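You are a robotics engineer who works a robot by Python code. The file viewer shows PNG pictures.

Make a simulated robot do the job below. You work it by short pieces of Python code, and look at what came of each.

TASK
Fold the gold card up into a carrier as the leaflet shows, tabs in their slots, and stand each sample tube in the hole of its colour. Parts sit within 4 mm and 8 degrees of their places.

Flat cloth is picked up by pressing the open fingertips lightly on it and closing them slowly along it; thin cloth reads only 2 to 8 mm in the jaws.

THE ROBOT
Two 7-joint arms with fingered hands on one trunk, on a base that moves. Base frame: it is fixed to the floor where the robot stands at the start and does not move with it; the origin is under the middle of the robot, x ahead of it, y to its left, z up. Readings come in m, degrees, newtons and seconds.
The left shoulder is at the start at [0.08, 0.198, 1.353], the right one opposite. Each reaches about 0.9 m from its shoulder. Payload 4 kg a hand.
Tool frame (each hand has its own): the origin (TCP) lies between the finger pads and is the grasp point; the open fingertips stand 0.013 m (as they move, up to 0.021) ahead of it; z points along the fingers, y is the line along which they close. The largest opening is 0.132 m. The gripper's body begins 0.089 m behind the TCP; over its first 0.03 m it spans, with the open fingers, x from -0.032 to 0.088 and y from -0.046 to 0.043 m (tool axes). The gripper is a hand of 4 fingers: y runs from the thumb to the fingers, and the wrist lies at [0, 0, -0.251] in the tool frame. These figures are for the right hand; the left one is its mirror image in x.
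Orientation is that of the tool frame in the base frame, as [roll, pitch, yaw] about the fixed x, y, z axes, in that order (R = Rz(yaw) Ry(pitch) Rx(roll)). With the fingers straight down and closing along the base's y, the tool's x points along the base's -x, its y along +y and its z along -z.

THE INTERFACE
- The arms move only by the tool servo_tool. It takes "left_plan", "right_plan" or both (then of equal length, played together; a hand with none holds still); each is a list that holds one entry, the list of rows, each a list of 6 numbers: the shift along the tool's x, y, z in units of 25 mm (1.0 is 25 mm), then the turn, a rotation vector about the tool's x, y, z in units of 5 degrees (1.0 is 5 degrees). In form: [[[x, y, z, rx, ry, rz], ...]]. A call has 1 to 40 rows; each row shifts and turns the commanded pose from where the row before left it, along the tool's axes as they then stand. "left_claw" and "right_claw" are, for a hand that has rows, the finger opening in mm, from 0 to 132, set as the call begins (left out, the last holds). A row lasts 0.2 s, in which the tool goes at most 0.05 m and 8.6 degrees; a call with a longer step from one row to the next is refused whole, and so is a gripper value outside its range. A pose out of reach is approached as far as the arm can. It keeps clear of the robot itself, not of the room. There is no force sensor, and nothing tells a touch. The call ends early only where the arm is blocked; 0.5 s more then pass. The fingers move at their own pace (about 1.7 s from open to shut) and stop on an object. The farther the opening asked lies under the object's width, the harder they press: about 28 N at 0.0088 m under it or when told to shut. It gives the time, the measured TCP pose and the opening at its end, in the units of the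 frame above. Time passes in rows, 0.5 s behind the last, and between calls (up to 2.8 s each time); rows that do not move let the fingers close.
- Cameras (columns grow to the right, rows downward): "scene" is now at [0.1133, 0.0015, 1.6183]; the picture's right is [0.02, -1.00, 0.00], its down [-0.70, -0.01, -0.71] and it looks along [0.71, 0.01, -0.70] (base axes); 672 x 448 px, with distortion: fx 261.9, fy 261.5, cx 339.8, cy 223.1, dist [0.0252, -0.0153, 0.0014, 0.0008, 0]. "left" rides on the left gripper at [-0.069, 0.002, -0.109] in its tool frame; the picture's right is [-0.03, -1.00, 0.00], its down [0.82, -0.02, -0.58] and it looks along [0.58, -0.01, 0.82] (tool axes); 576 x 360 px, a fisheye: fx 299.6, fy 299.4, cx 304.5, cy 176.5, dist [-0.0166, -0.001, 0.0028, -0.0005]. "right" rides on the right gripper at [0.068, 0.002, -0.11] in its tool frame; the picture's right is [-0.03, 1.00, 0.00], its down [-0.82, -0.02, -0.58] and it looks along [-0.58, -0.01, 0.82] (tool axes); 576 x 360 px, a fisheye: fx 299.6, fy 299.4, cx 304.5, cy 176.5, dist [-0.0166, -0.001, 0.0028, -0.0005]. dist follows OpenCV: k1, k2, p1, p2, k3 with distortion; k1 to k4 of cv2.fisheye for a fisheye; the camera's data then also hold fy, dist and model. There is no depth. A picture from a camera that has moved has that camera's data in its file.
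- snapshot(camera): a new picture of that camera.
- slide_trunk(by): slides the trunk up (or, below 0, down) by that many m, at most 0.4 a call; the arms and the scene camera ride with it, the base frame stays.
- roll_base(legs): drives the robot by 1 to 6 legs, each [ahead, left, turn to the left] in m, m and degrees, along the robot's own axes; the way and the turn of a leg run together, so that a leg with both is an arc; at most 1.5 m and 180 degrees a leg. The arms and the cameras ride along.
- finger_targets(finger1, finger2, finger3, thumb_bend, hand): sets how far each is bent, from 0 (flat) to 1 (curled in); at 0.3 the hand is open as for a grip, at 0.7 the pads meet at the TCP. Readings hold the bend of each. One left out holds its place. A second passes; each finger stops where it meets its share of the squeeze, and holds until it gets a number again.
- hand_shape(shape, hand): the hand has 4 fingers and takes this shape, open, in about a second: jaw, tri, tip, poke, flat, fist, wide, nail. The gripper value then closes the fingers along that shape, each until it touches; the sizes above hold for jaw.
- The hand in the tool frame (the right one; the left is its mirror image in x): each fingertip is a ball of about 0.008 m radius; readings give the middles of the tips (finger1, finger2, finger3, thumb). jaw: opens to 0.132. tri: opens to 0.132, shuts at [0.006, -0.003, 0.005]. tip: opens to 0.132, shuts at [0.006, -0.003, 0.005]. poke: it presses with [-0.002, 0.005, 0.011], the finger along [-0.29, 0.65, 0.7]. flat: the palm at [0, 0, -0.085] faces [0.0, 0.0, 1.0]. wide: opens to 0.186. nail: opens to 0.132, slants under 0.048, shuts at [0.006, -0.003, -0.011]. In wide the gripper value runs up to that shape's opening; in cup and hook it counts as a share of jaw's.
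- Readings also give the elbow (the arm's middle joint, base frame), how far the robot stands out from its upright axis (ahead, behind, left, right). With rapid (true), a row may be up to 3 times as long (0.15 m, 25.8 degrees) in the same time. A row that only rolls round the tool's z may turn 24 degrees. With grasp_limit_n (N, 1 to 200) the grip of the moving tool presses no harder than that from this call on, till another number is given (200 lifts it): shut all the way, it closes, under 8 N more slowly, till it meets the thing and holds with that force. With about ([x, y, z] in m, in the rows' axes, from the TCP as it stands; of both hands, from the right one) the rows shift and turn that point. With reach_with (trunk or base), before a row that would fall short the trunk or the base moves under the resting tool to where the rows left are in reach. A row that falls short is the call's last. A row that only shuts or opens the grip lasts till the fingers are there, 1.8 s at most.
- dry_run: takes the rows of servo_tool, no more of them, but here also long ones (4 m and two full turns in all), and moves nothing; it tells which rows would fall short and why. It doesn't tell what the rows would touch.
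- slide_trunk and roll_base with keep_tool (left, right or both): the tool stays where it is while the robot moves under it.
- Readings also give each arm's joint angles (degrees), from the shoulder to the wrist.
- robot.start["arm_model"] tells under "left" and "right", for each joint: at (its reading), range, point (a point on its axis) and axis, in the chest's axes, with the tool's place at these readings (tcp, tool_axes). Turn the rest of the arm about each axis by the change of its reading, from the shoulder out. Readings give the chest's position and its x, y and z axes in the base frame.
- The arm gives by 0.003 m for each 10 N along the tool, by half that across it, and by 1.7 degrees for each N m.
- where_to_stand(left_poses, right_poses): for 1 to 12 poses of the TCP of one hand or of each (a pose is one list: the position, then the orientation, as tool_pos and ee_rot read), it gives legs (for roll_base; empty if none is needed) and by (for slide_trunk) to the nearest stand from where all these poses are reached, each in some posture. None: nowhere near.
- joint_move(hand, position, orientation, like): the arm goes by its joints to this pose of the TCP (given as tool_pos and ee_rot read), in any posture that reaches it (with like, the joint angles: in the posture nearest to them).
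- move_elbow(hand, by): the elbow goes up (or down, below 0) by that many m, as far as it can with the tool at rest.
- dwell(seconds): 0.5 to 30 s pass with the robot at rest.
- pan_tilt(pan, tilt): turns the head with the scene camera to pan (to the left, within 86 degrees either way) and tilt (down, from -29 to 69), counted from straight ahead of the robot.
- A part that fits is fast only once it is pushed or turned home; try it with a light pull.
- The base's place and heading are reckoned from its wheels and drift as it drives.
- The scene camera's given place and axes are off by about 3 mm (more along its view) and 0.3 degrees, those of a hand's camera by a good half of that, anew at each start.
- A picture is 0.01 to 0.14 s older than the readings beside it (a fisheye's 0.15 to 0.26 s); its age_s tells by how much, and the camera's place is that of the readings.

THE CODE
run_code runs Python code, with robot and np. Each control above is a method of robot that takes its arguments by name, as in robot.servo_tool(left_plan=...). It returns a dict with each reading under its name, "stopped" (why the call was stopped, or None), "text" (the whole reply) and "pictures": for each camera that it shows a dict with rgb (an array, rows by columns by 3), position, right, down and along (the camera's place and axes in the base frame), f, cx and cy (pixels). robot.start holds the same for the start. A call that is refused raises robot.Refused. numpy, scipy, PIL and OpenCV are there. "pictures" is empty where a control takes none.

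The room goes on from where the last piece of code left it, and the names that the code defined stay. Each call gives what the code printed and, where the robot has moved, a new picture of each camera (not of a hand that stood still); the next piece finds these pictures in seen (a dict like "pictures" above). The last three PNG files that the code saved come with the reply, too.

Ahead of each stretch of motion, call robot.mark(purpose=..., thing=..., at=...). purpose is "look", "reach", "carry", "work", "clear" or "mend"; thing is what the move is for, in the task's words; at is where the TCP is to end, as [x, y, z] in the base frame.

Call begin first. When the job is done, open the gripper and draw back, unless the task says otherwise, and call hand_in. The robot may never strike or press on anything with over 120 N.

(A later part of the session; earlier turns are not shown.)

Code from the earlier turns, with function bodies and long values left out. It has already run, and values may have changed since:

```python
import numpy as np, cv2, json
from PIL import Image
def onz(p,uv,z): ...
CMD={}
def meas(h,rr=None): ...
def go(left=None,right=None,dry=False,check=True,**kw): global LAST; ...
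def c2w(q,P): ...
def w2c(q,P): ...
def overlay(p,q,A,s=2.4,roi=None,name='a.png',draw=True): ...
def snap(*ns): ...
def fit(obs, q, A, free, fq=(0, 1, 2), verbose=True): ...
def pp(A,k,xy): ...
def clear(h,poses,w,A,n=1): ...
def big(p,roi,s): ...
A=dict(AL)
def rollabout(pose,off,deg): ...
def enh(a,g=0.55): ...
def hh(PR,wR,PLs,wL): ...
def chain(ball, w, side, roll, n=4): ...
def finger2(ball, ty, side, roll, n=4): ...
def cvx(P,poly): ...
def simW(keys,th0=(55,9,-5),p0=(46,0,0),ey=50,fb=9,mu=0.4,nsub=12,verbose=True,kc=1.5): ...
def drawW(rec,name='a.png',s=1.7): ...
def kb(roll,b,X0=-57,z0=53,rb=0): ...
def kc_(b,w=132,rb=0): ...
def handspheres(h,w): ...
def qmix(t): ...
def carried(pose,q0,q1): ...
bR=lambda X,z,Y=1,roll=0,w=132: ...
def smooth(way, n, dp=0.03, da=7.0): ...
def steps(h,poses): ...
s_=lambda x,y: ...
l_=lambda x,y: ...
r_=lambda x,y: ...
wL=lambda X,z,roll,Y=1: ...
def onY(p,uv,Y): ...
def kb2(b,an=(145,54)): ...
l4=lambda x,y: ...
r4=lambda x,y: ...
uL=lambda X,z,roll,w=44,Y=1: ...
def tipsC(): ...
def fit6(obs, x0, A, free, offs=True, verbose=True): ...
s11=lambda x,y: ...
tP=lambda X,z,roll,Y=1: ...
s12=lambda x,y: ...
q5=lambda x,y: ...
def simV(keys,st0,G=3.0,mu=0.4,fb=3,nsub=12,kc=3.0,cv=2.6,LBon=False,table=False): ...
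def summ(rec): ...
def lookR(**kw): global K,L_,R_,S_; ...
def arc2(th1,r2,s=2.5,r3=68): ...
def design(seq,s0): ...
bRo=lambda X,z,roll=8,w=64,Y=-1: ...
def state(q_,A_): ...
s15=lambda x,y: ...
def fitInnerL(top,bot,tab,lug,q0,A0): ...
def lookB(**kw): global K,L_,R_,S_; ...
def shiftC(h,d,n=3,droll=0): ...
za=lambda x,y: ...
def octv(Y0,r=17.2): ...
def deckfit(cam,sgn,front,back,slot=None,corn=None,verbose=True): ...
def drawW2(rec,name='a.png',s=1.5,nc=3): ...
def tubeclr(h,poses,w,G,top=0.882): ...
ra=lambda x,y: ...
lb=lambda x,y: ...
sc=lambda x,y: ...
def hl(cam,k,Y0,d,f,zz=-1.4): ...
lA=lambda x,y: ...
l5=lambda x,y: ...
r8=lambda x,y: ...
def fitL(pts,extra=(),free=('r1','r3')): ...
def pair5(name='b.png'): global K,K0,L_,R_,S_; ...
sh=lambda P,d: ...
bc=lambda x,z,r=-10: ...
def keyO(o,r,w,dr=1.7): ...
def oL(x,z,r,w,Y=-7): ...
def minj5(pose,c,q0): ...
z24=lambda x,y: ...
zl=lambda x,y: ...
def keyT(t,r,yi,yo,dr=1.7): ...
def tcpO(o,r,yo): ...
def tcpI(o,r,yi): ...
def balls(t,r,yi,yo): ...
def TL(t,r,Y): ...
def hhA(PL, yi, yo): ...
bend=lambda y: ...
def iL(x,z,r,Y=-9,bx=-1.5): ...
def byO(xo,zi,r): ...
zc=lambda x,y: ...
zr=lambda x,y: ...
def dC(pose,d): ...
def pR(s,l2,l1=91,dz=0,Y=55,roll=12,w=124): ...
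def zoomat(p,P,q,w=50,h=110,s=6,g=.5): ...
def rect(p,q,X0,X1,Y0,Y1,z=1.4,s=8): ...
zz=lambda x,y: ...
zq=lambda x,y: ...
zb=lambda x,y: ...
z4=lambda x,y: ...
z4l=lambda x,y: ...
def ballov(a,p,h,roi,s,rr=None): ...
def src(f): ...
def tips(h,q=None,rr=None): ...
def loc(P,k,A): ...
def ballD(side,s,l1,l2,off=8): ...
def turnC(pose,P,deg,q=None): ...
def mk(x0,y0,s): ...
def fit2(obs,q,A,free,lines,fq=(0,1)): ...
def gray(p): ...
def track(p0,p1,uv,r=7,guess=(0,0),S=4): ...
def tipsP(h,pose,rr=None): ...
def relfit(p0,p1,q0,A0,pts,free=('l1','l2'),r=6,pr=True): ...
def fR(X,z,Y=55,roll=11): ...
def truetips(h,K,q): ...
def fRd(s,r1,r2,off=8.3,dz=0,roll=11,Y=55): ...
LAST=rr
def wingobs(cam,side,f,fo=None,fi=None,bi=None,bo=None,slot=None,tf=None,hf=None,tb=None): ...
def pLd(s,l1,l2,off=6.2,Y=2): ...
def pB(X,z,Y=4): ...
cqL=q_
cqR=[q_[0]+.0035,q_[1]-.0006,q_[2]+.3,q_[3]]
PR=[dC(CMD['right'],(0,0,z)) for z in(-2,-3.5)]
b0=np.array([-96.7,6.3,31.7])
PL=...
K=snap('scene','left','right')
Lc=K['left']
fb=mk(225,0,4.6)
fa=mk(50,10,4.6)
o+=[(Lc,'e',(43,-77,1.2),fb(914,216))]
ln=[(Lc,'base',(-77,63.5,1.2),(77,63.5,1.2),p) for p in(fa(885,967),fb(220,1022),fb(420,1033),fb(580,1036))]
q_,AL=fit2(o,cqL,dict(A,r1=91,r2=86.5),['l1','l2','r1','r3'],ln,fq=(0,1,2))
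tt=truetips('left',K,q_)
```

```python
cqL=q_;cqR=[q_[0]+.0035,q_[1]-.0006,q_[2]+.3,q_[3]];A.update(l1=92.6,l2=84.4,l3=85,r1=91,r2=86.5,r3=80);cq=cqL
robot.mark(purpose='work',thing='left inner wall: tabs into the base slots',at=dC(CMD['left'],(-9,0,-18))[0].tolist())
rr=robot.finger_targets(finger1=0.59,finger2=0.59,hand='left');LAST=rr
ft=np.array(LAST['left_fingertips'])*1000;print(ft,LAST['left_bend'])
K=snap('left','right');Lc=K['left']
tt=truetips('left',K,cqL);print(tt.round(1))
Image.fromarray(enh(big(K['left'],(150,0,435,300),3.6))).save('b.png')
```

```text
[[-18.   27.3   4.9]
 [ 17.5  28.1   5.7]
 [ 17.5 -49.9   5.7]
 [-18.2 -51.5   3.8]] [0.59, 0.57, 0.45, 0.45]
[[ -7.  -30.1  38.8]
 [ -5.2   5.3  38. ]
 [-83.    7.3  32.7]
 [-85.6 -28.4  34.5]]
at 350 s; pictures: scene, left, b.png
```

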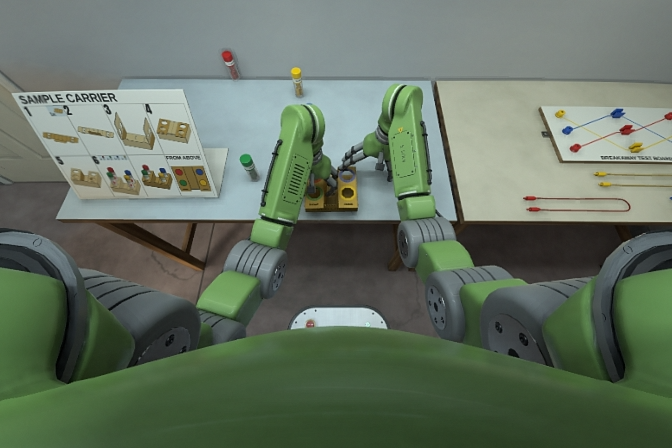

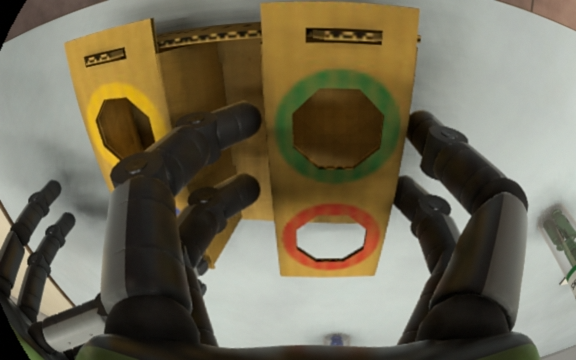

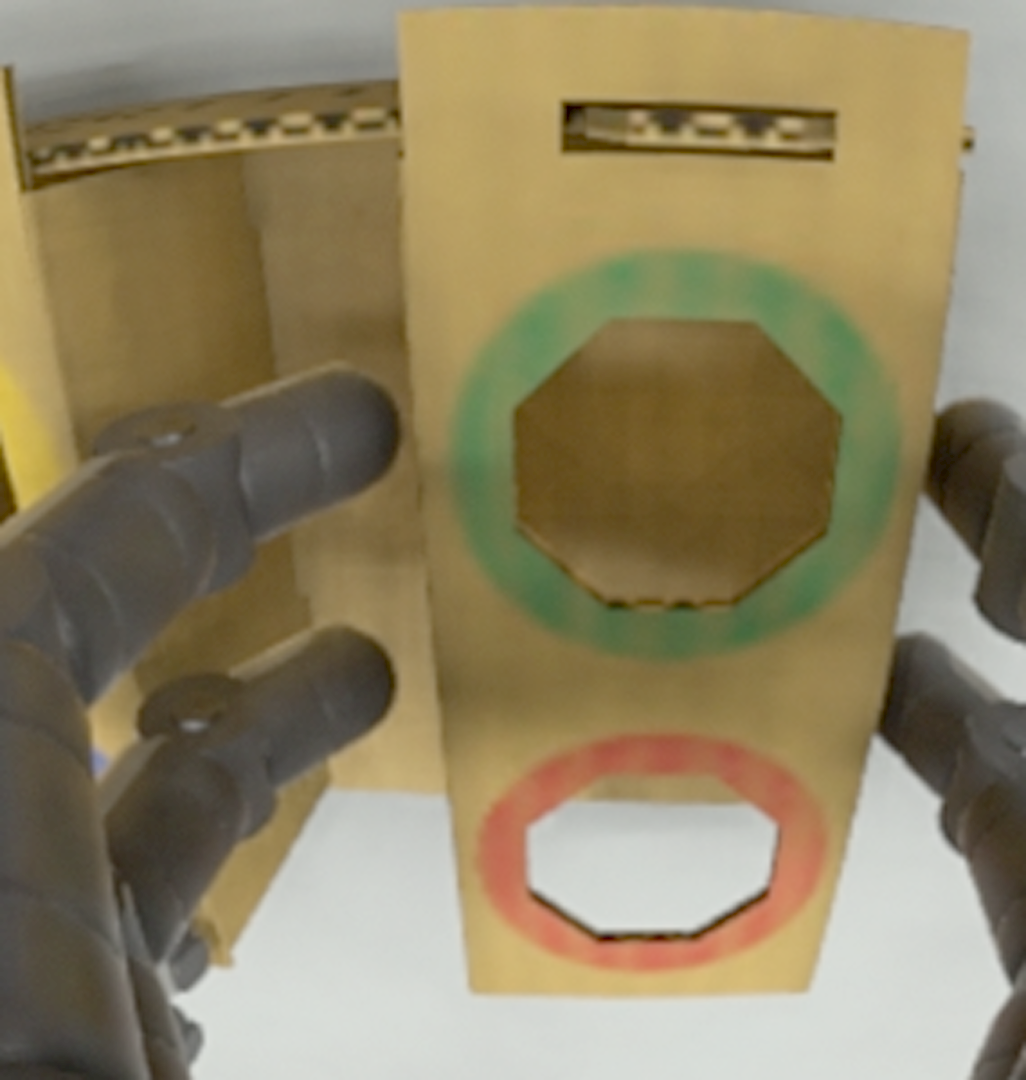

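```python
fb=mk(150,0,3.6)
o=wingobs(Lc,'l',fb,None,(398,13),(470,993),(809,992),[(561,101),(838,111),(834,161),(561,153)],None,None,None)
o+=[(Lc,'e',(43,-77,1.2),fb(973,152))]
q_,AL=fit(o,cqL,A,[],fq=(0,1,2))
bb=[]
for uv,i in((fb(334,432),0),(fb(339,683),1)): b=w2c(q_,onz(Lc,uv,c2w(q_,tt[i])[0][2]))[0];bb.append(b);print(i,b.round(1))
cqL=q_;cq=cqL
b0=np.mean(bb,0);dy=np.degrees((bb[1][0]-bb[0][0])/36);print(dy)
C0=turnC(CMD['left'],b0,dy)
keys=[(-9.3,34),(-11,29.5),(-13,25.5),(-15,22),(-17,19.5)]
PL=[dC(C0,(x-b0[0],0,z-b0[2])) for x,z in keys];steps('left',PL)
print([tipsP('left',p)[[1,2]].round(0).tolist() for p in PL])
```

```text
[0.8368 0.0878 1.1848 0.7825] {'e': 89.0, 'r1': 91.0, 'r2': 86.5, 'r3': 80.0, 'l1': 92.6, 'l2': 84.4, 'l3': 85.0} res [[-0.3, -1.0], [0.2, -0.6], [0.5, -1.6], [0.1, 0.1], [-0.5, 0.4], [-0.4, 0.2], [0.1, -0.3], [0.5, 4.0]]
0 [ -8.4 -28.6  38.8]
1 [-4.4  9.1 38. ]
6.357921948375535
left mm [6, 5, 4, 4, 3] deg [6.4, 0.0, 0.0, 0.0, 0.0]
[[[-6.0, 6.0, 34.0], [-84.0, 1.0, 29.0]], [[-8.0, 6.0, 30.0], [-86.0, 1.0, 24.0]], [[-10.0, 6.0, 26.0], [-88.0, 1.0, 20.0]], [[-12.0, 6.0, 22.0], [-90.0, 1.0, 17.0]], [[-14.0, 6.0, 20.0], [-92.0, 1.0, 14.0]]]
at 350 s; pictures: none, as the robot has not moved
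```

```python
keys=[(-8.8,34),(-10.5,29.5),(-12.5,25.5),(-14.5,22),(-16.3,19.5)]
PL=[dC(turnC(CMD['left'],b0,3.5*t),(x-b0[0],0,z-b0[2])) for (x,z),t in zip(keys,(.5,1,1,1,1))]
K0=K
go(left=PL)
print(tips('left').round(1),LAST['left_bend'],LAST['right_bend'])
K=snap('scene','left','right')
Image.fromarray(enh(big(K['left'],(150,0,435,330),3.6))).save('b.png')
Image.fromarray(enh(big(K['right'],(330,0,576,150),5.6))).save('a.png')
Image.fromarray(enh(big(K['scene'],(295,150,370,220),14))).save('c.png')
```

```text
t 351.2 stopped None
  left pos [ 1.216  -0.5377  0.8052] err mm [-0.5  0.6 -0.7] deg [-0.1  0.1  0.1] w 0.0651 q [-15.2, -2.5, 42.8, 70.3, 129.3, 140.9, 54.3]
  right pos [ 1.3905 -0.5398  0.8187] err mm [0.3 1.5 2. ] deg [0.4 0.7 0.3] w 0.1444 q [-6.9, 19.5, 19.2, 72.6, 139.1, 138.5, 54.0]
NOTE ["left joints allow a turn about the tool's z of: [240.0, -130.0]"]
[[-13.3 -28.8  19.7]
 [-13.3   6.7  18.9]
 [-91.1   4.7  13.6]
 [-93.  -32.1  14. ]] [0.59, 0.57, 0.44, 0.44] [0.19, 0.3, 0.3, 0.3]
at 351 s; pictures: scene, left, b.png, a.png, c.png
```

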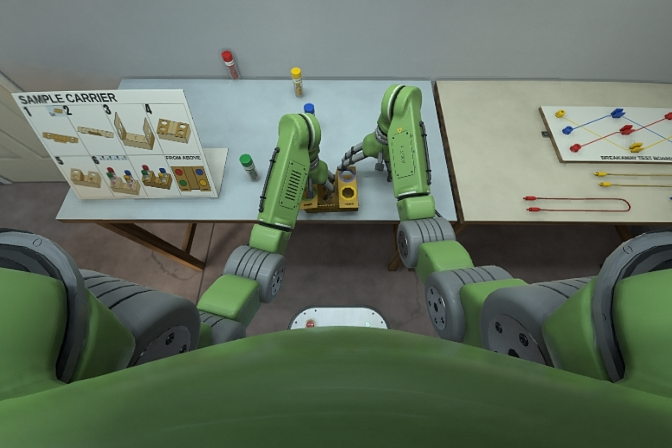

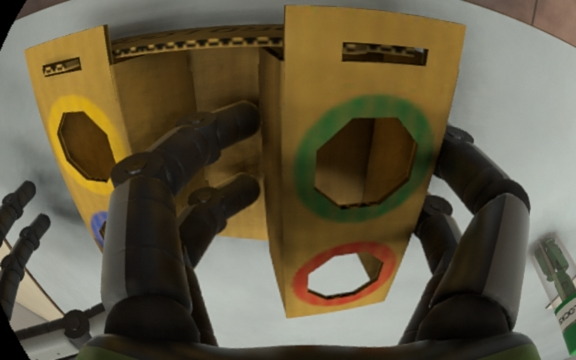

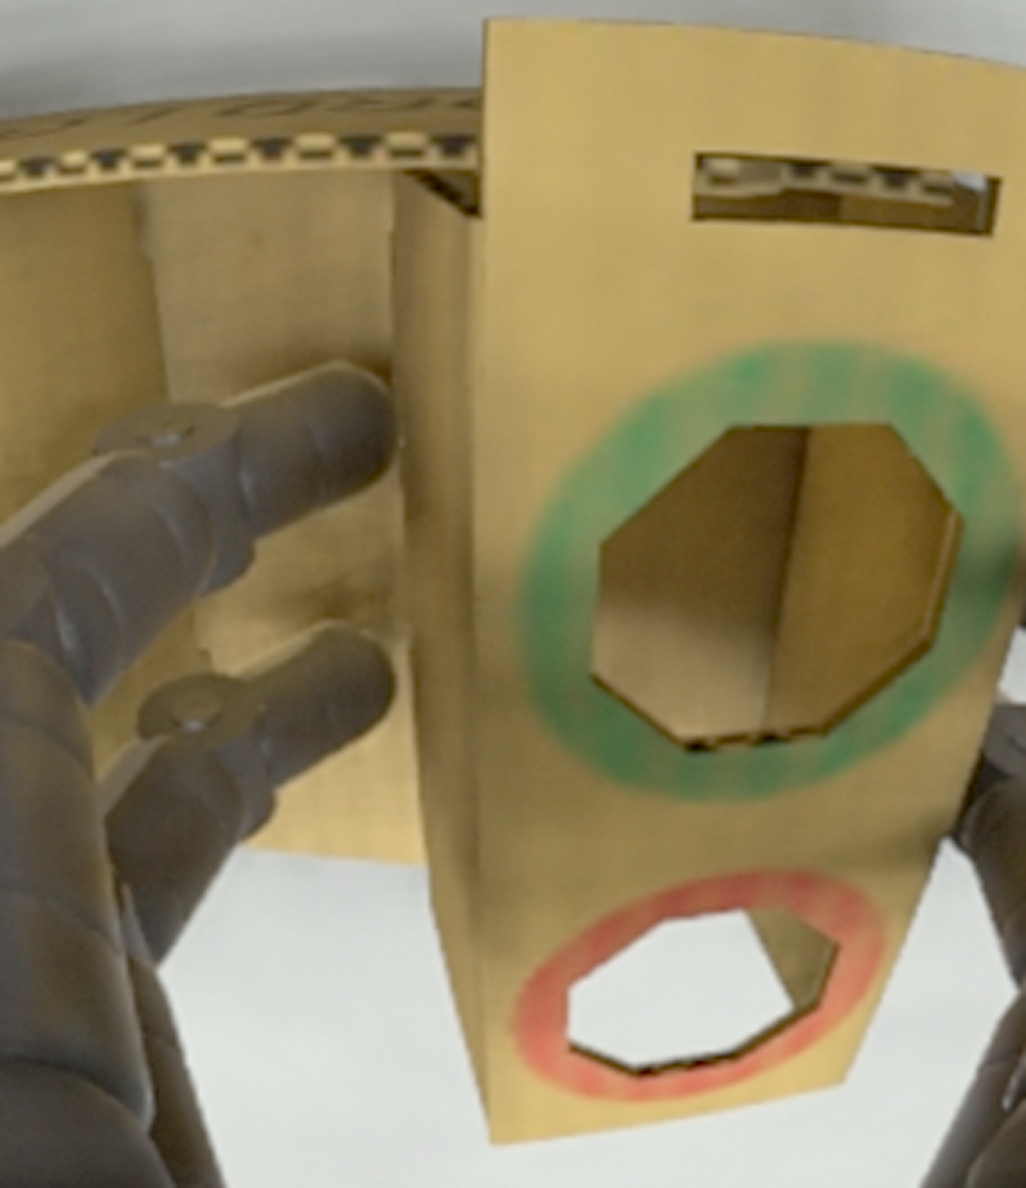

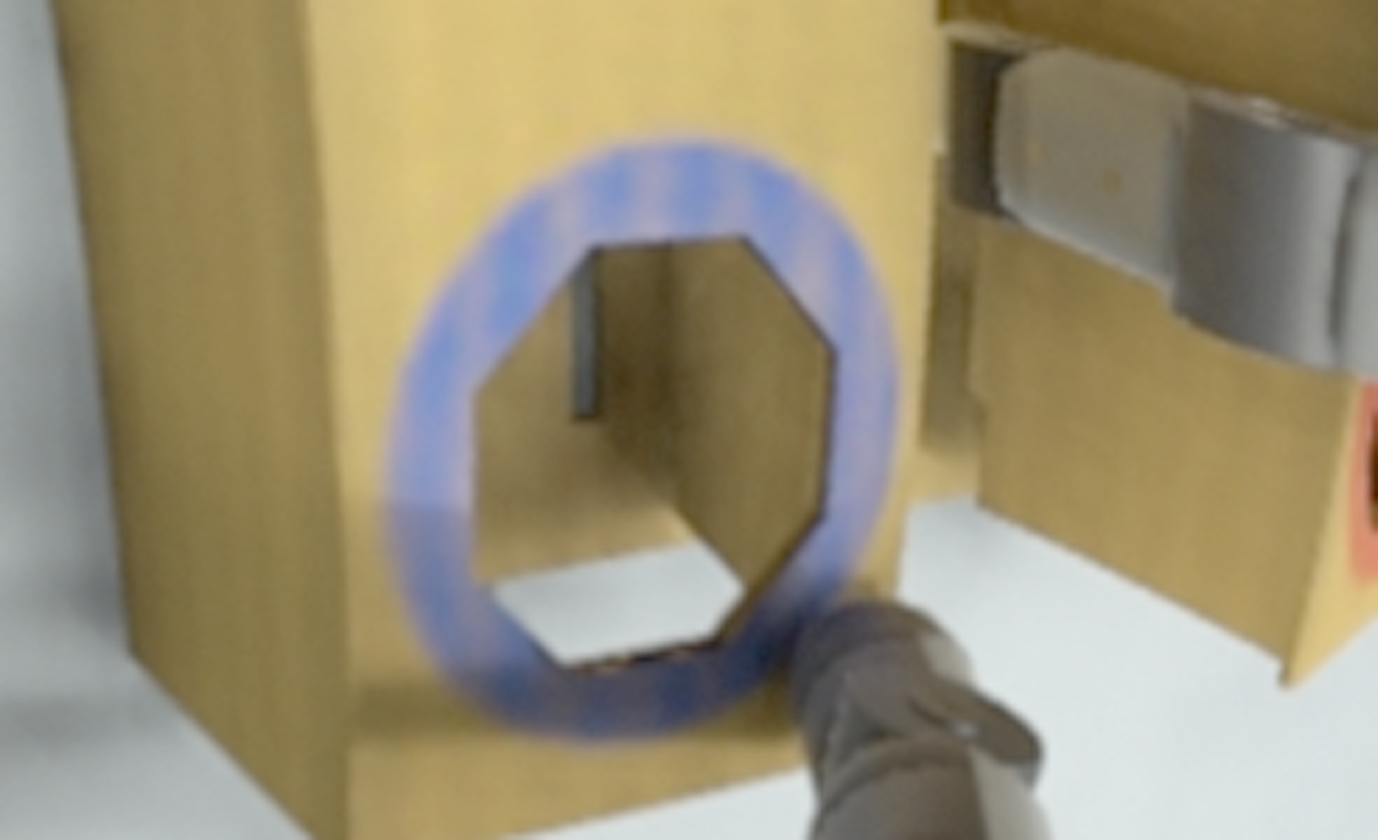

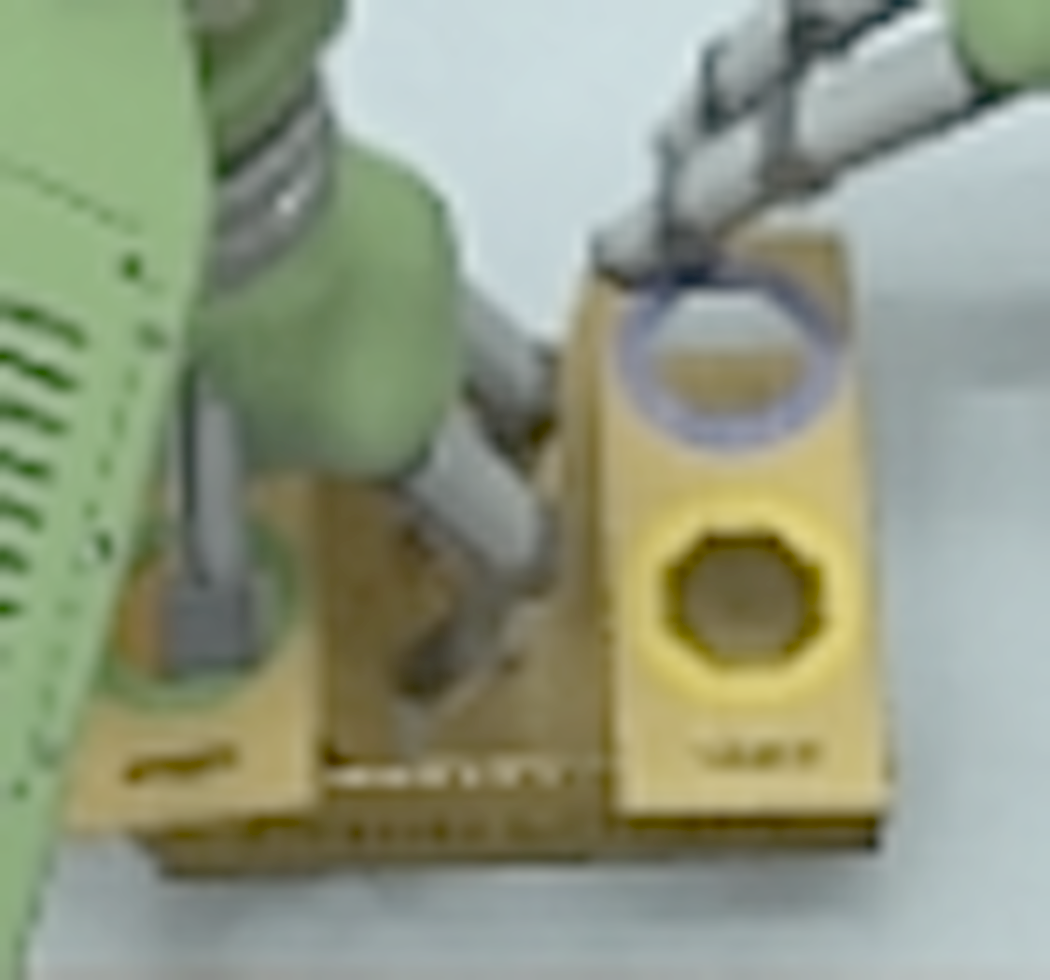

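```python
K=snap('scene','left','right');Lc=K['left'];Rc=K['right']
fb=mk(150,0,3.6);fc=mk(330,0,5.6)
o=wingobs(Lc,'l',fb,None,(485,19),(492,1144),(843,1080),[(695,152),(1002,177),(993,237),(692,219)],None,None,(432,905))
Image.fromarray(enh(big(K['left'],(15,10,275,280),4.6))).save('a.png')
o+=wingobs(Lc,'r',lambda x,y:(x,y),(25.5,49),(104,25))
ln=[(Lc,'base',(-77,63.5,1.2),(77,63.5,1.2),p) for p in(fb(250,849),fb(425,865))]
q_,AL=fit2(o,cqL,dict(A,l1=70,l2=91),['l1','l2','l3'],ln,fq=(0,1,2))
obsR=[(Rc,'r3',(43.5,57,1.2),fc(678,508)),(Rc,'l3',(43.5,57,-1.2),fc(978,503)),(Rc,'l2',(54,63.5,-1.2),fc(1288,690)),
(Rc,'base',(26.2,46.5,1.2),fc(571,422)),(Rc,'base',(21.8,46.5,1.2),fc(603,418)),(Rc,'base',(78,63.5,0),fc(130,650))]
hole=[(-7.15,-17.25,593,245),(7.15,-17.25,745,234),(17.25,-7.15,836,350),(17.25,7.15,826,521),(7.15,17.25,722,645),(-7.15,17.25,567,674),(-17.25,7.15,470,568),(-17.25,-7.15,474,391)]
obsR+=[(Rc,'r2',(26.7+a,30.5+b,-1.2),fc(x,y)) for a,b,x,y in hole]
qR,AR=fit2(obsR,cqR,AL,['r1','r2','r3','l3'],[],fq=(0,1,2))
tt=truetips('left',K,q_);print(tt.round(1));tr=truetips('right',K,qR);print(tr.round(1),loc(tr[:1],'r2',AR).round(1))
print(np.array(LAST['left_fingertips'])*1000,np.array(LAST['right_fingertips'][0])*1000)
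T,R=CMD['left'];print((w2c(q_,T+R[:,1])-w2c(q_,T)).round(0),(w2c(q_,T+R[:,0])-w2c(q_,T)).round(0))
```

```text
[0.8351 0.0872 2.557  0.7825] {'e': 89.0, 'r1': 91.0, 'r2': 86.5, 'r3': 80.0, 'l1': 71.6, 'l2': 93.5, 'l3': 86.1} res [[0.0, -0.1], [0.9, 0.6], [1.6, -0.5], [-0.2, -2.2], [0.1, 0.7], [-0.2, 0.5], [-0.4, -0.0], [-0.5, 0.5], [-3.7, 0.1], [0.4, -1.3], [-1.2, 0.0], [-1.0, 0.0]]
[0.8419 0.0881 2.9479 0.7825] {'e': 89.0, 'r1': 92.9, 'r2': 83.9, 'r3': 81.2, 'l1': 71.6, 'l2': 93.5, 'l3': 89.8} res [[0.1, 1.2], [-0.1, -0.2], [0.6, 1.7], [-0.1, 1.8], [0.1, 1.5], [0.4, 2.8], [-1.5, -0.7], [-0.3, -0.7], [0.6, -0.2], [0.4, -1.1], [0.4, -0.4], [2.3, -0.6], [-0.2, 0.8], [-1.4, -0.3]]
[[-13.7 -28.4  18.9]
 [-12.9   7.1  18.1]
 [-90.7   6.9  12.8]
 [-93.4 -29.8  13.2]]
[[ 28.8  52.   52.2]
 [ 42.8  87.4  44.6]
 [187.3  65.3  14.2]
 [180.8  29.7  14.1]] [[46.3 52.   5.4]]
[[-18.   27.3   4.9]
 [ 17.5  28.1   5.7]
 [ 17.5 -49.9   5.7]
 [-19.2 -52.7   5.2]] [18.6 84.8  0.5]
[998.  -1.  70.] [   1. 1000.    0.]
at 351 s; pictures: a.png
```

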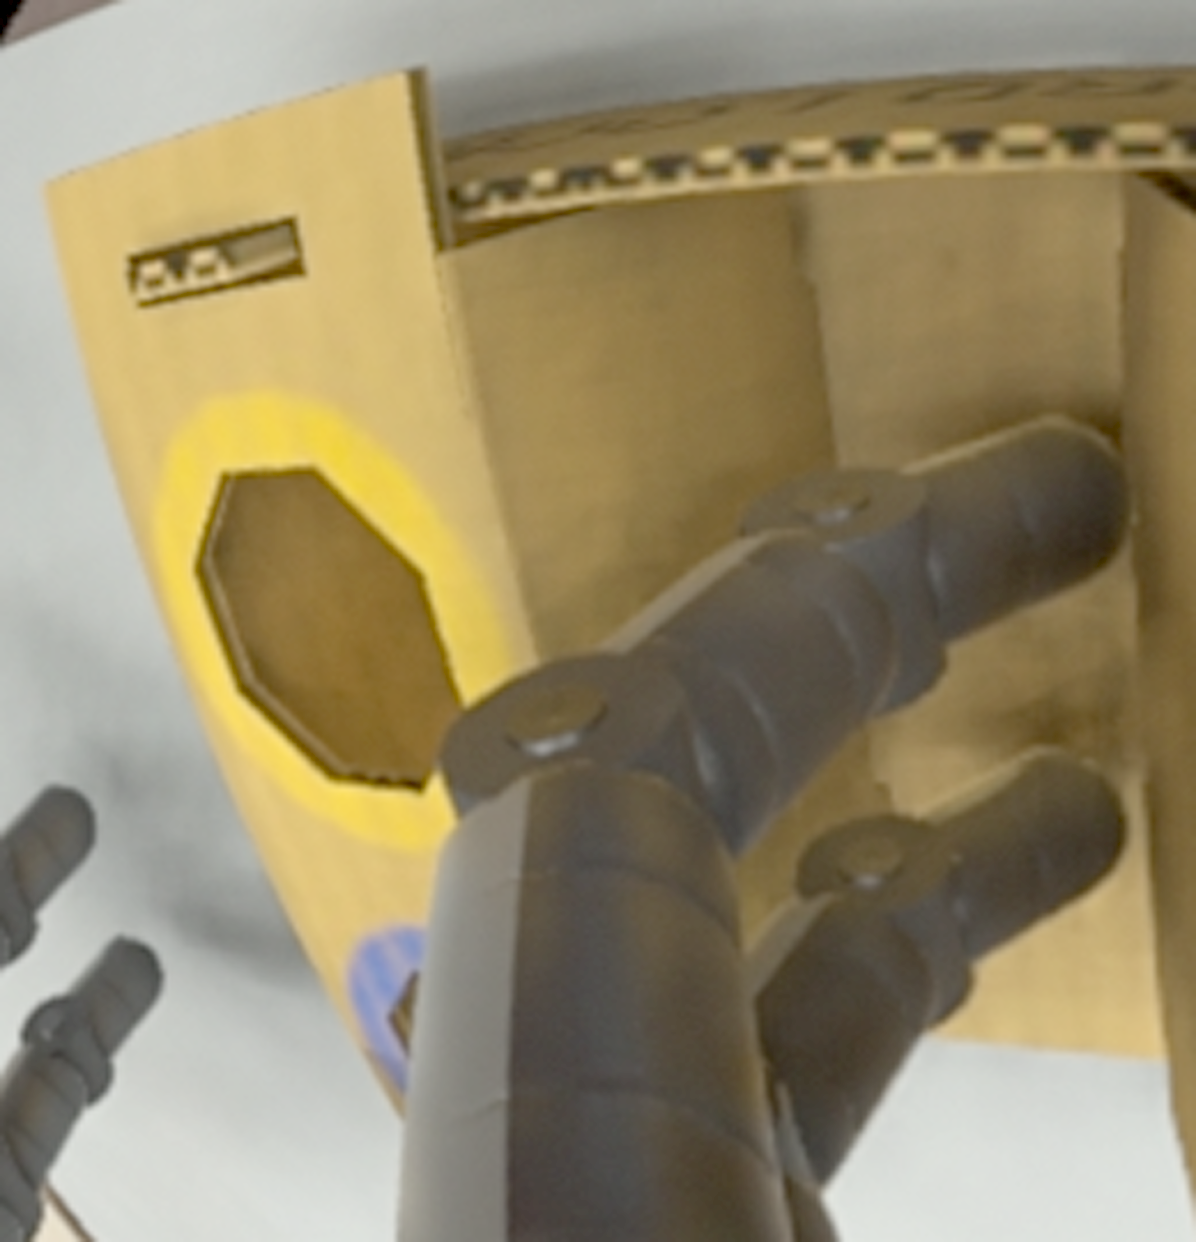

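```python
cqL=q_;cqR=qR;cq=cqL;A.update(l1=71.6,l2=93,l3=86.5,r1=92.5,r2=84.5,r3=81)
T,R=CMD['left'];oo=np.array([0,-0.0505,0.0055])
b0=np.array([-94.3,-11.5,13.2]);C0=CMD['left']
def pO(X,z,roll,Y=-11.5): return rollabout(dC(C0,np.array([X,Y,z])-b0),oo,roll+4)
keys=[(-96.5,21,-3),(-99.5,31,-1),(-99.5,38,1),(-95,40,3),(-90,40.5,4),(-85,40.5,5)]
PL=[pO(*k) for k in keys];steps('left',PL)
print([tipsP('left',p)[[1,2]].round(0).tolist() for p in PL])
E=[pO(-86.5,41,r) for r in(10,15,20,23)]
print([tipsP('left',p)[[1,2]].round(0).tolist() for p in E])
hh([meas('right')]*10,140,PL+E,62)
clear('left',E,59,dict(A,l1=91,l2=88,l3=93),n=5)
go(left=PL+E,dry=True);
```

```text
left mm [7, 9, 5, 5, 5, 5] deg [1.0, 2.0, 2.0, 2.0, 1.0, 1.0]
[[[-13.0, 7.0, 26.0], [-91.0, 7.0, 22.0]], [[-16.0, 7.0, 33.0], [-94.0, 7.0, 32.0]], [[-16.0, 7.0, 38.0], [-94.0, 7.0, 39.0]], [[-11.0, 7.0, 37.0], [-89.0, 7.0, 41.0]], [[-6.0, 7.0, 36.0], [-84.0, 7.0, 41.0]], [[-2.0, 7.0, 35.0], [-79.0, 7.0, 41.0]]]
[[[-4.0, 7.0, 28.0], [-81.0, 7.0, 42.0]], [[-5.0, 7.0, 22.0], [-81.0, 7.0, 42.0]], [[-8.0, 7.0, 15.0], [-81.0, 7.0, 42.0]], [[-9.0, 7.0, 11.0], [-81.0, 7.0, 42.0]]]
0:f1.0/f2.5 42 | 1:f1.0/f2.4 44 | 2:f1.0/f2.4 44 | 3:f1.0/f2.4 40 | 4:f1.0/f2.4 37 | 5:f1.1/f2.5 34 | 6:f1.3/f2.8 32 | 7:f1.2/f2.8 30 | 8:wrist/wrist 14 | 9:wrist/wrist 5
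0:f3.1/l2 -8,th.1/l2 -7,f2.4/r3 -4,f1.4/r2 -4,f1.3/r3 -2 | 1:f3.1/l2 -9,th.1/l2 -8,f2.5/r3 -8,f1.5/r3 -7,f1.6/r2 -5 | 2:f2.6/r3 -10,f1.6/r3 -10,f3.1/l2 -9,th.1/l2 -8,f2.7/r2 -8 | 3:f2.5/r3 -10,f1.5/r3 -10,f2.7/r2 -9,f1.7/r2 -9,f3.1/l2 -8
every row is in reach
left fingertips at the last pose, as now bent (base frame): [[1.234, -0.566, 0.794], [1.251, -0.534, 0.793], [1.184, -0.504, 0.823], [1.167, -0.537, 0.825]]
at 351 s; pictures: scene
```

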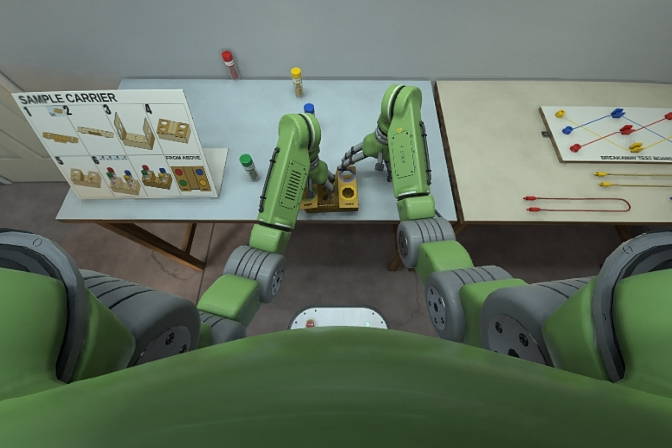

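```python
keys=[(-96.5,21,-3),(-99.5,31,-.5),(-99.5,38,2),(-95,39.5,4),(-90,39.5,6),(-85,39.5,7)]
PL=[pO(*k) for k in keys]
robot.mark(purpose='mend',thing='left side wall: fold it up again and hold it',at=PL[-1][0].tolist())
go(left=PL)
print(tips('left').round(1),LAST['left_bend'],LAST['right_bend']);print(np.array(LAST['left_fingertips'])*1000)
K=snap('scene','left','right')
Image.fromarray(enh(big(K['left'],(150,0,465,300),3.6))).save('b.png')
Image.fromarray(enh(big(K['right'],(330,0,576,150),5.6))).save('a.png')
```

```text
t 353.0 stopped None
  left pos [ 1.2227 -0.5422  0.8233] err mm [-3.   0.3  0.9] deg [-0.2  0.2  0.2] w 0.0628 q [-22.1, -0.5, 48.9, 61.6, 112.8, 148.3, 51.7]
  right pos [ 1.391  -0.5397  0.8185] err mm [0.8 1.6 1.8] deg [0.4 0.6 0.2] w 0.1453 q [-6.9, 19.6, 19.2, 72.5, 139.1, 138.5, 53.9]
NOTE ["left joints allow a turn about the tool's z of: [250.0, -130.0]"]
[[ -7.5 -29.6  31.6]
 [ -4.8   6.2  31.6]
 [-83.2   7.   41.9]
 [-83.6 -29.9  42.2]] [0.59, 0.57, 0.44, 0.45] [0.19, 0.3, 0.3, 0.3]
[[-18.3  25.3   6.2]
 [ 17.5  28.1   5.7]
 [ 18.5 -51.    5.1]
 [-18.4 -51.5   5.1]]
at 353 s; pictures: scene, left, b.png, a.png
```

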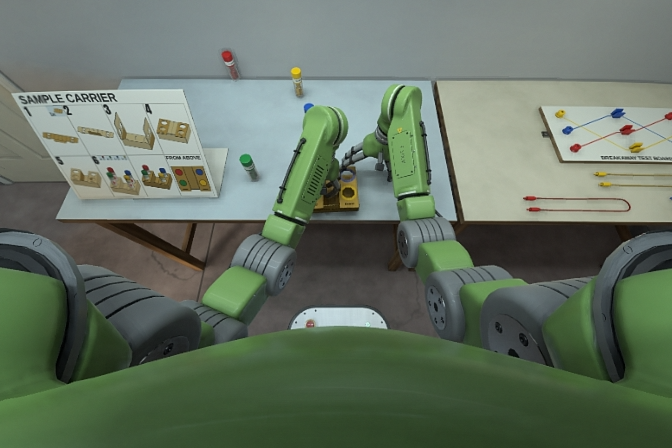

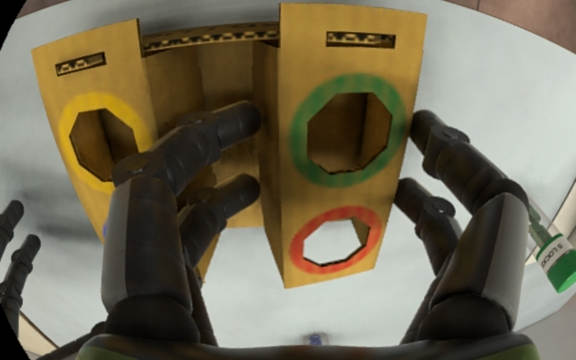

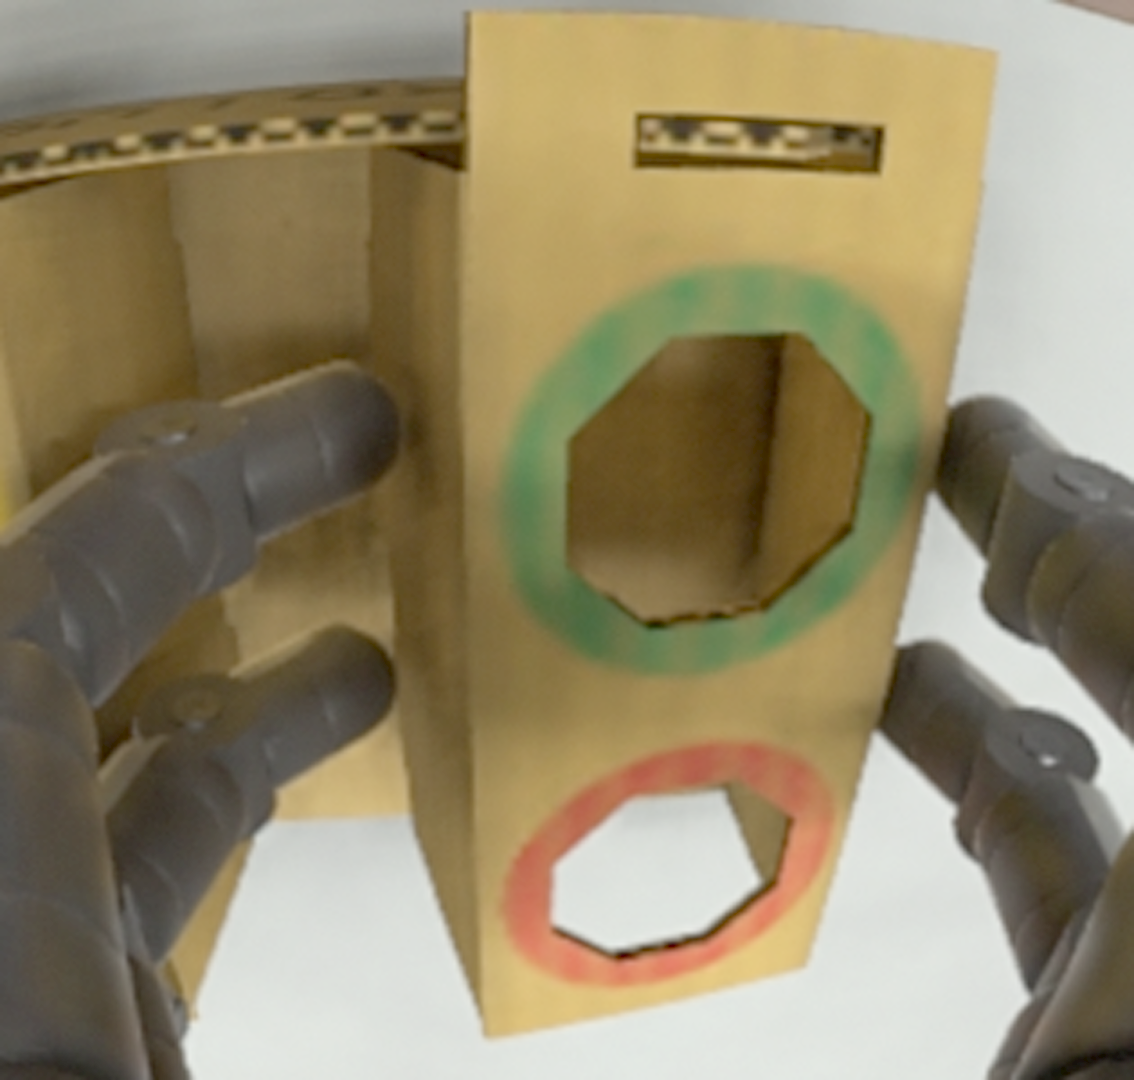

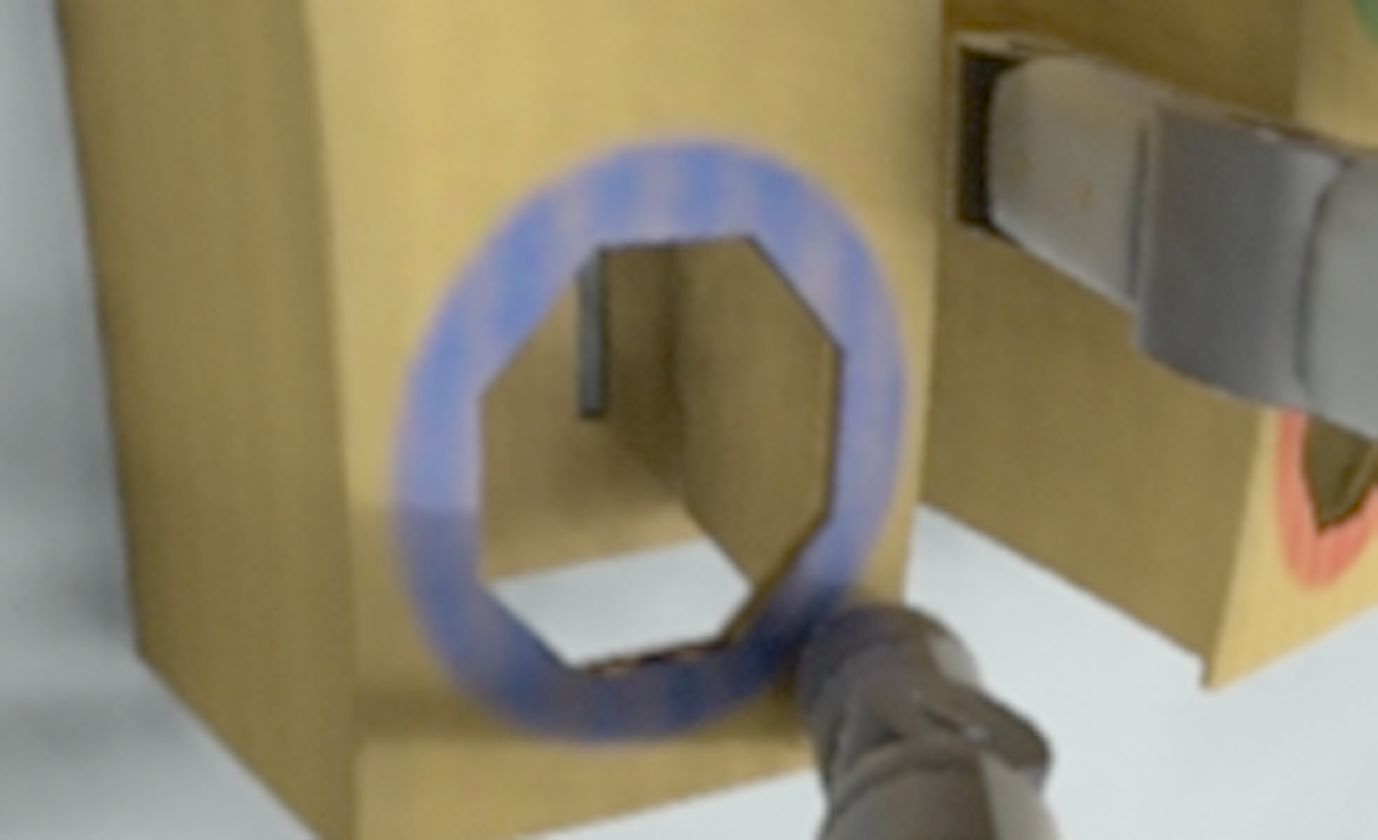

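```python
K=snap('scene','left','right');Lc=K['left']
fb=mk(150,0,3.6)
o=wingobs(Lc,'l',fb,(998,52),(469,12),(486,1038),(805,966),[(637,114),(885,125),(880,174),(635,167)],None,None,(414,825))
o+=wingobs(Lc,'r',lambda x,y:(x,y),(31.7,49.5),(136.5,18.7))
ln=[(Lc,'base',(-77,63.5,1.2),(77,63.5,1.2),p) for p in(fb(280,820),fb(405,815))]
q_,AL=fit2(o,cqL,dict(A,l1=85,l2=90),['l1','l2','l3'],ln,fq=(0,1,2))
tt=truetips('left',K,q_);print(tt.round(1))
for uv,i in((fb(336,431),0),(fb(339,683),1),(fb(990,462),3),(fb(925,697),2)): b=w2c(q_,onz(Lc,uv,c2w(q_,tt[i])[0][2]))[0];print(i,b.round(1))
for k,xy in(('l2',(0,0)),('l3',(0,0)),('l3',(46.5,0))): print(pp(AL,k,xy).round(1))
overlay(Lc,q_,AL,s=3.6,roi=(20,0,435,300),name='a.png');
```

```text
[0.8393 0.0872 3.1039 0.7825] {'e': 89.0, 'r1': 92.5, 'r2': 84.5, 'r3': 81.0, 'l1': 85.5, 'l2': 84.8, 'l3': 87.4} res [[1.8, 0.2], [0.3, 0.0], [1.2, 0.8], [1.0, -2.1], [-0.2, -0.9], [-0.3, 0.6], [-0.9, 0.5], [-1.0, 0.1], [-0.5, 0.6], [-3.3, -0.1], [0.4, -1.0], [-1.0, 0.0], [-1.4, 0.0]]
[[-11.7 -29.3  30.6]
 [ -8.6   6.5  30.6]
 [-87.    8.   41. ]
 [-87.7 -28.9  41.2]]
0 [-12.1 -27.8  30.6]
1 [-9.2  9.7 30.6]
3 [-91.5 -26.7  41.2]
2 [-90.9  10.8  41. ]
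[[-80.5   0.   44.2]]
[[-27.5   0.   53.2]]
[[-17.6   0.    7.8]]
at 353 s; pictures: a.png
```

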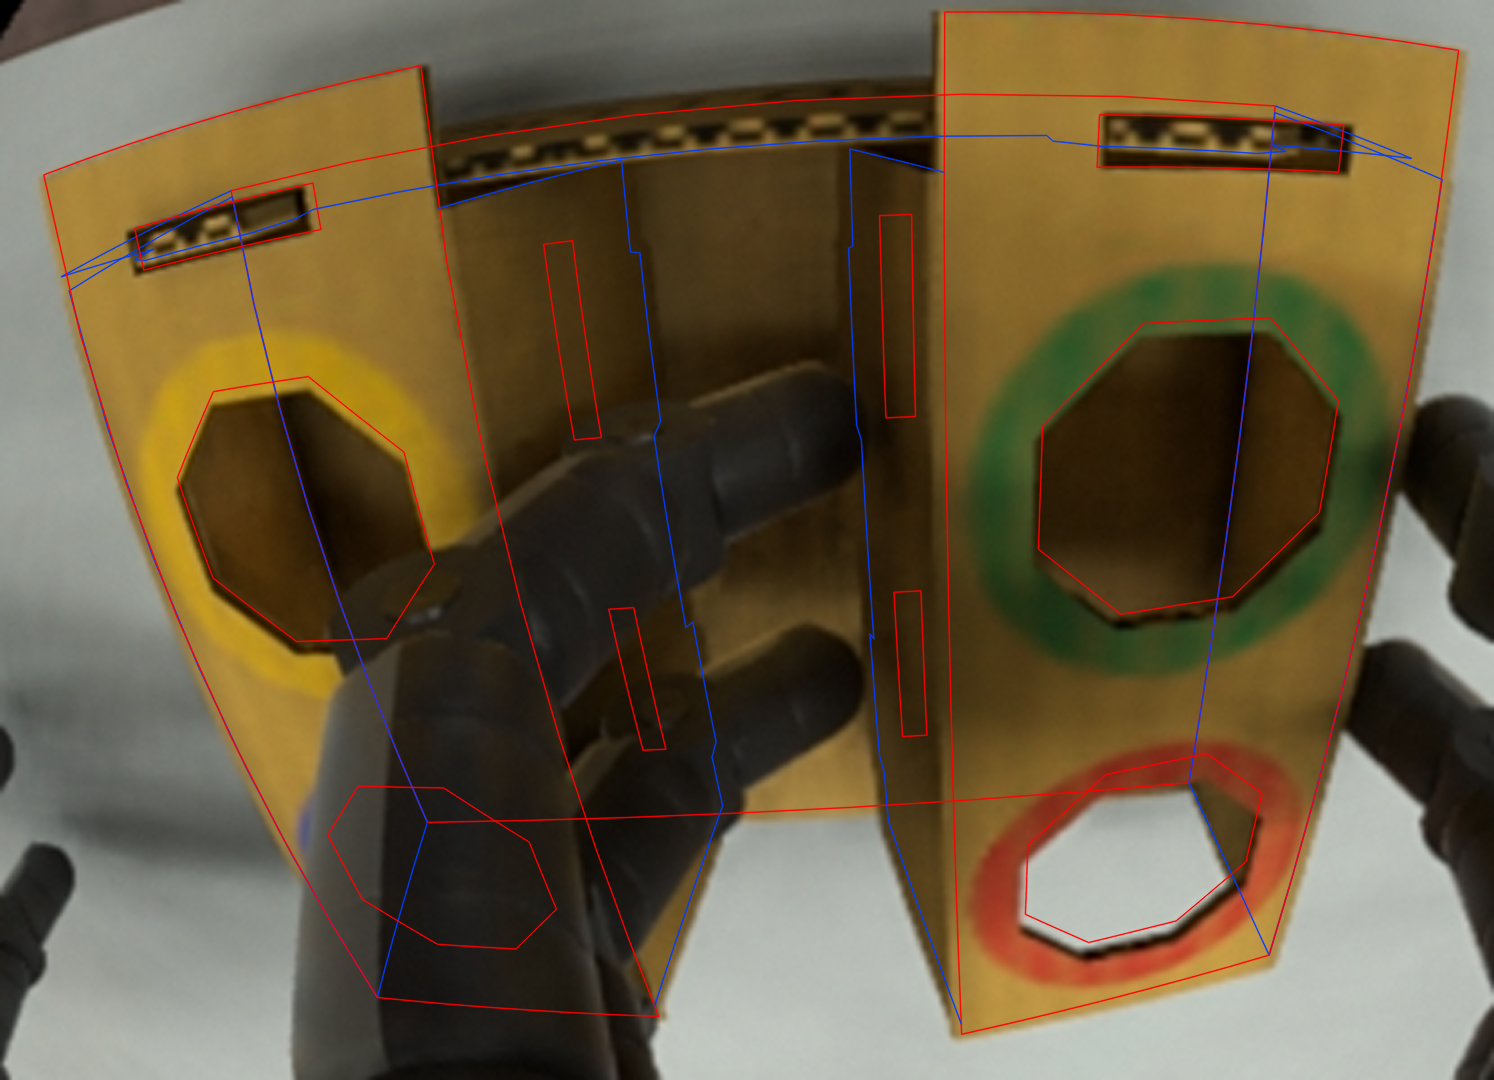

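```python
cqL=q_;cq=cqL
PL=[dC(CMD['left'],(x,0,z)) for x,z in((2.5,-.5),(5,-1))]
robot.mark(purpose='work',thing='left wall upright, inner wall towards its slots',at=PL[-1][0].tolist())
go(left=PL)
rr=robot.finger_targets(finger1=0.622,finger2=0.625,hand='left');LAST=rr
print(LAST['left_bend'],LAST['right_bend']);print(np.array(LAST['left_fingertips'])*1000)
K=snap('scene','left','right')
Image.fromarray(enh(big(K['left'],(150,0,465,300),3.6))).save('b.png')
Image.fromarray(enh(big(K['right'],(330,0,576,150),5.6))).save('a.png')
```

```text
t 353.9 stopped None
  left pos [ 1.2291 -0.5442  0.8216] err mm [-1.2  0.3  0.2] deg [-0.3  0.1  0.2] w 0.0632 q [-22.7, 0.3, 48.0, 61.5, 113.2, 147.9, 52.7]
  right pos [ 1.3905 -0.5392  0.8186] err mm [0.3 2.1 1.9] deg [0.4 0.6 0.2] w 0.1453 q [-6.9, 19.6, 19.2, 72.5, 139.1, 138.5, 54.0]
NOTE ["left joints allow a turn about the tool's z of: [250.0, -130.0]"]
[0.63, 0.63, 0.44, 0.45] [0.19, 0.3, 0.3, 0.3]
[[-17.9  18.7   5.2]
 [ 17.9  19.2   5.5]
 [ 17.6 -50.3   4.1]
 [-19.3 -51.6   4.8]]
at 355 s; pictures: scene, left, b.png, a.png
```

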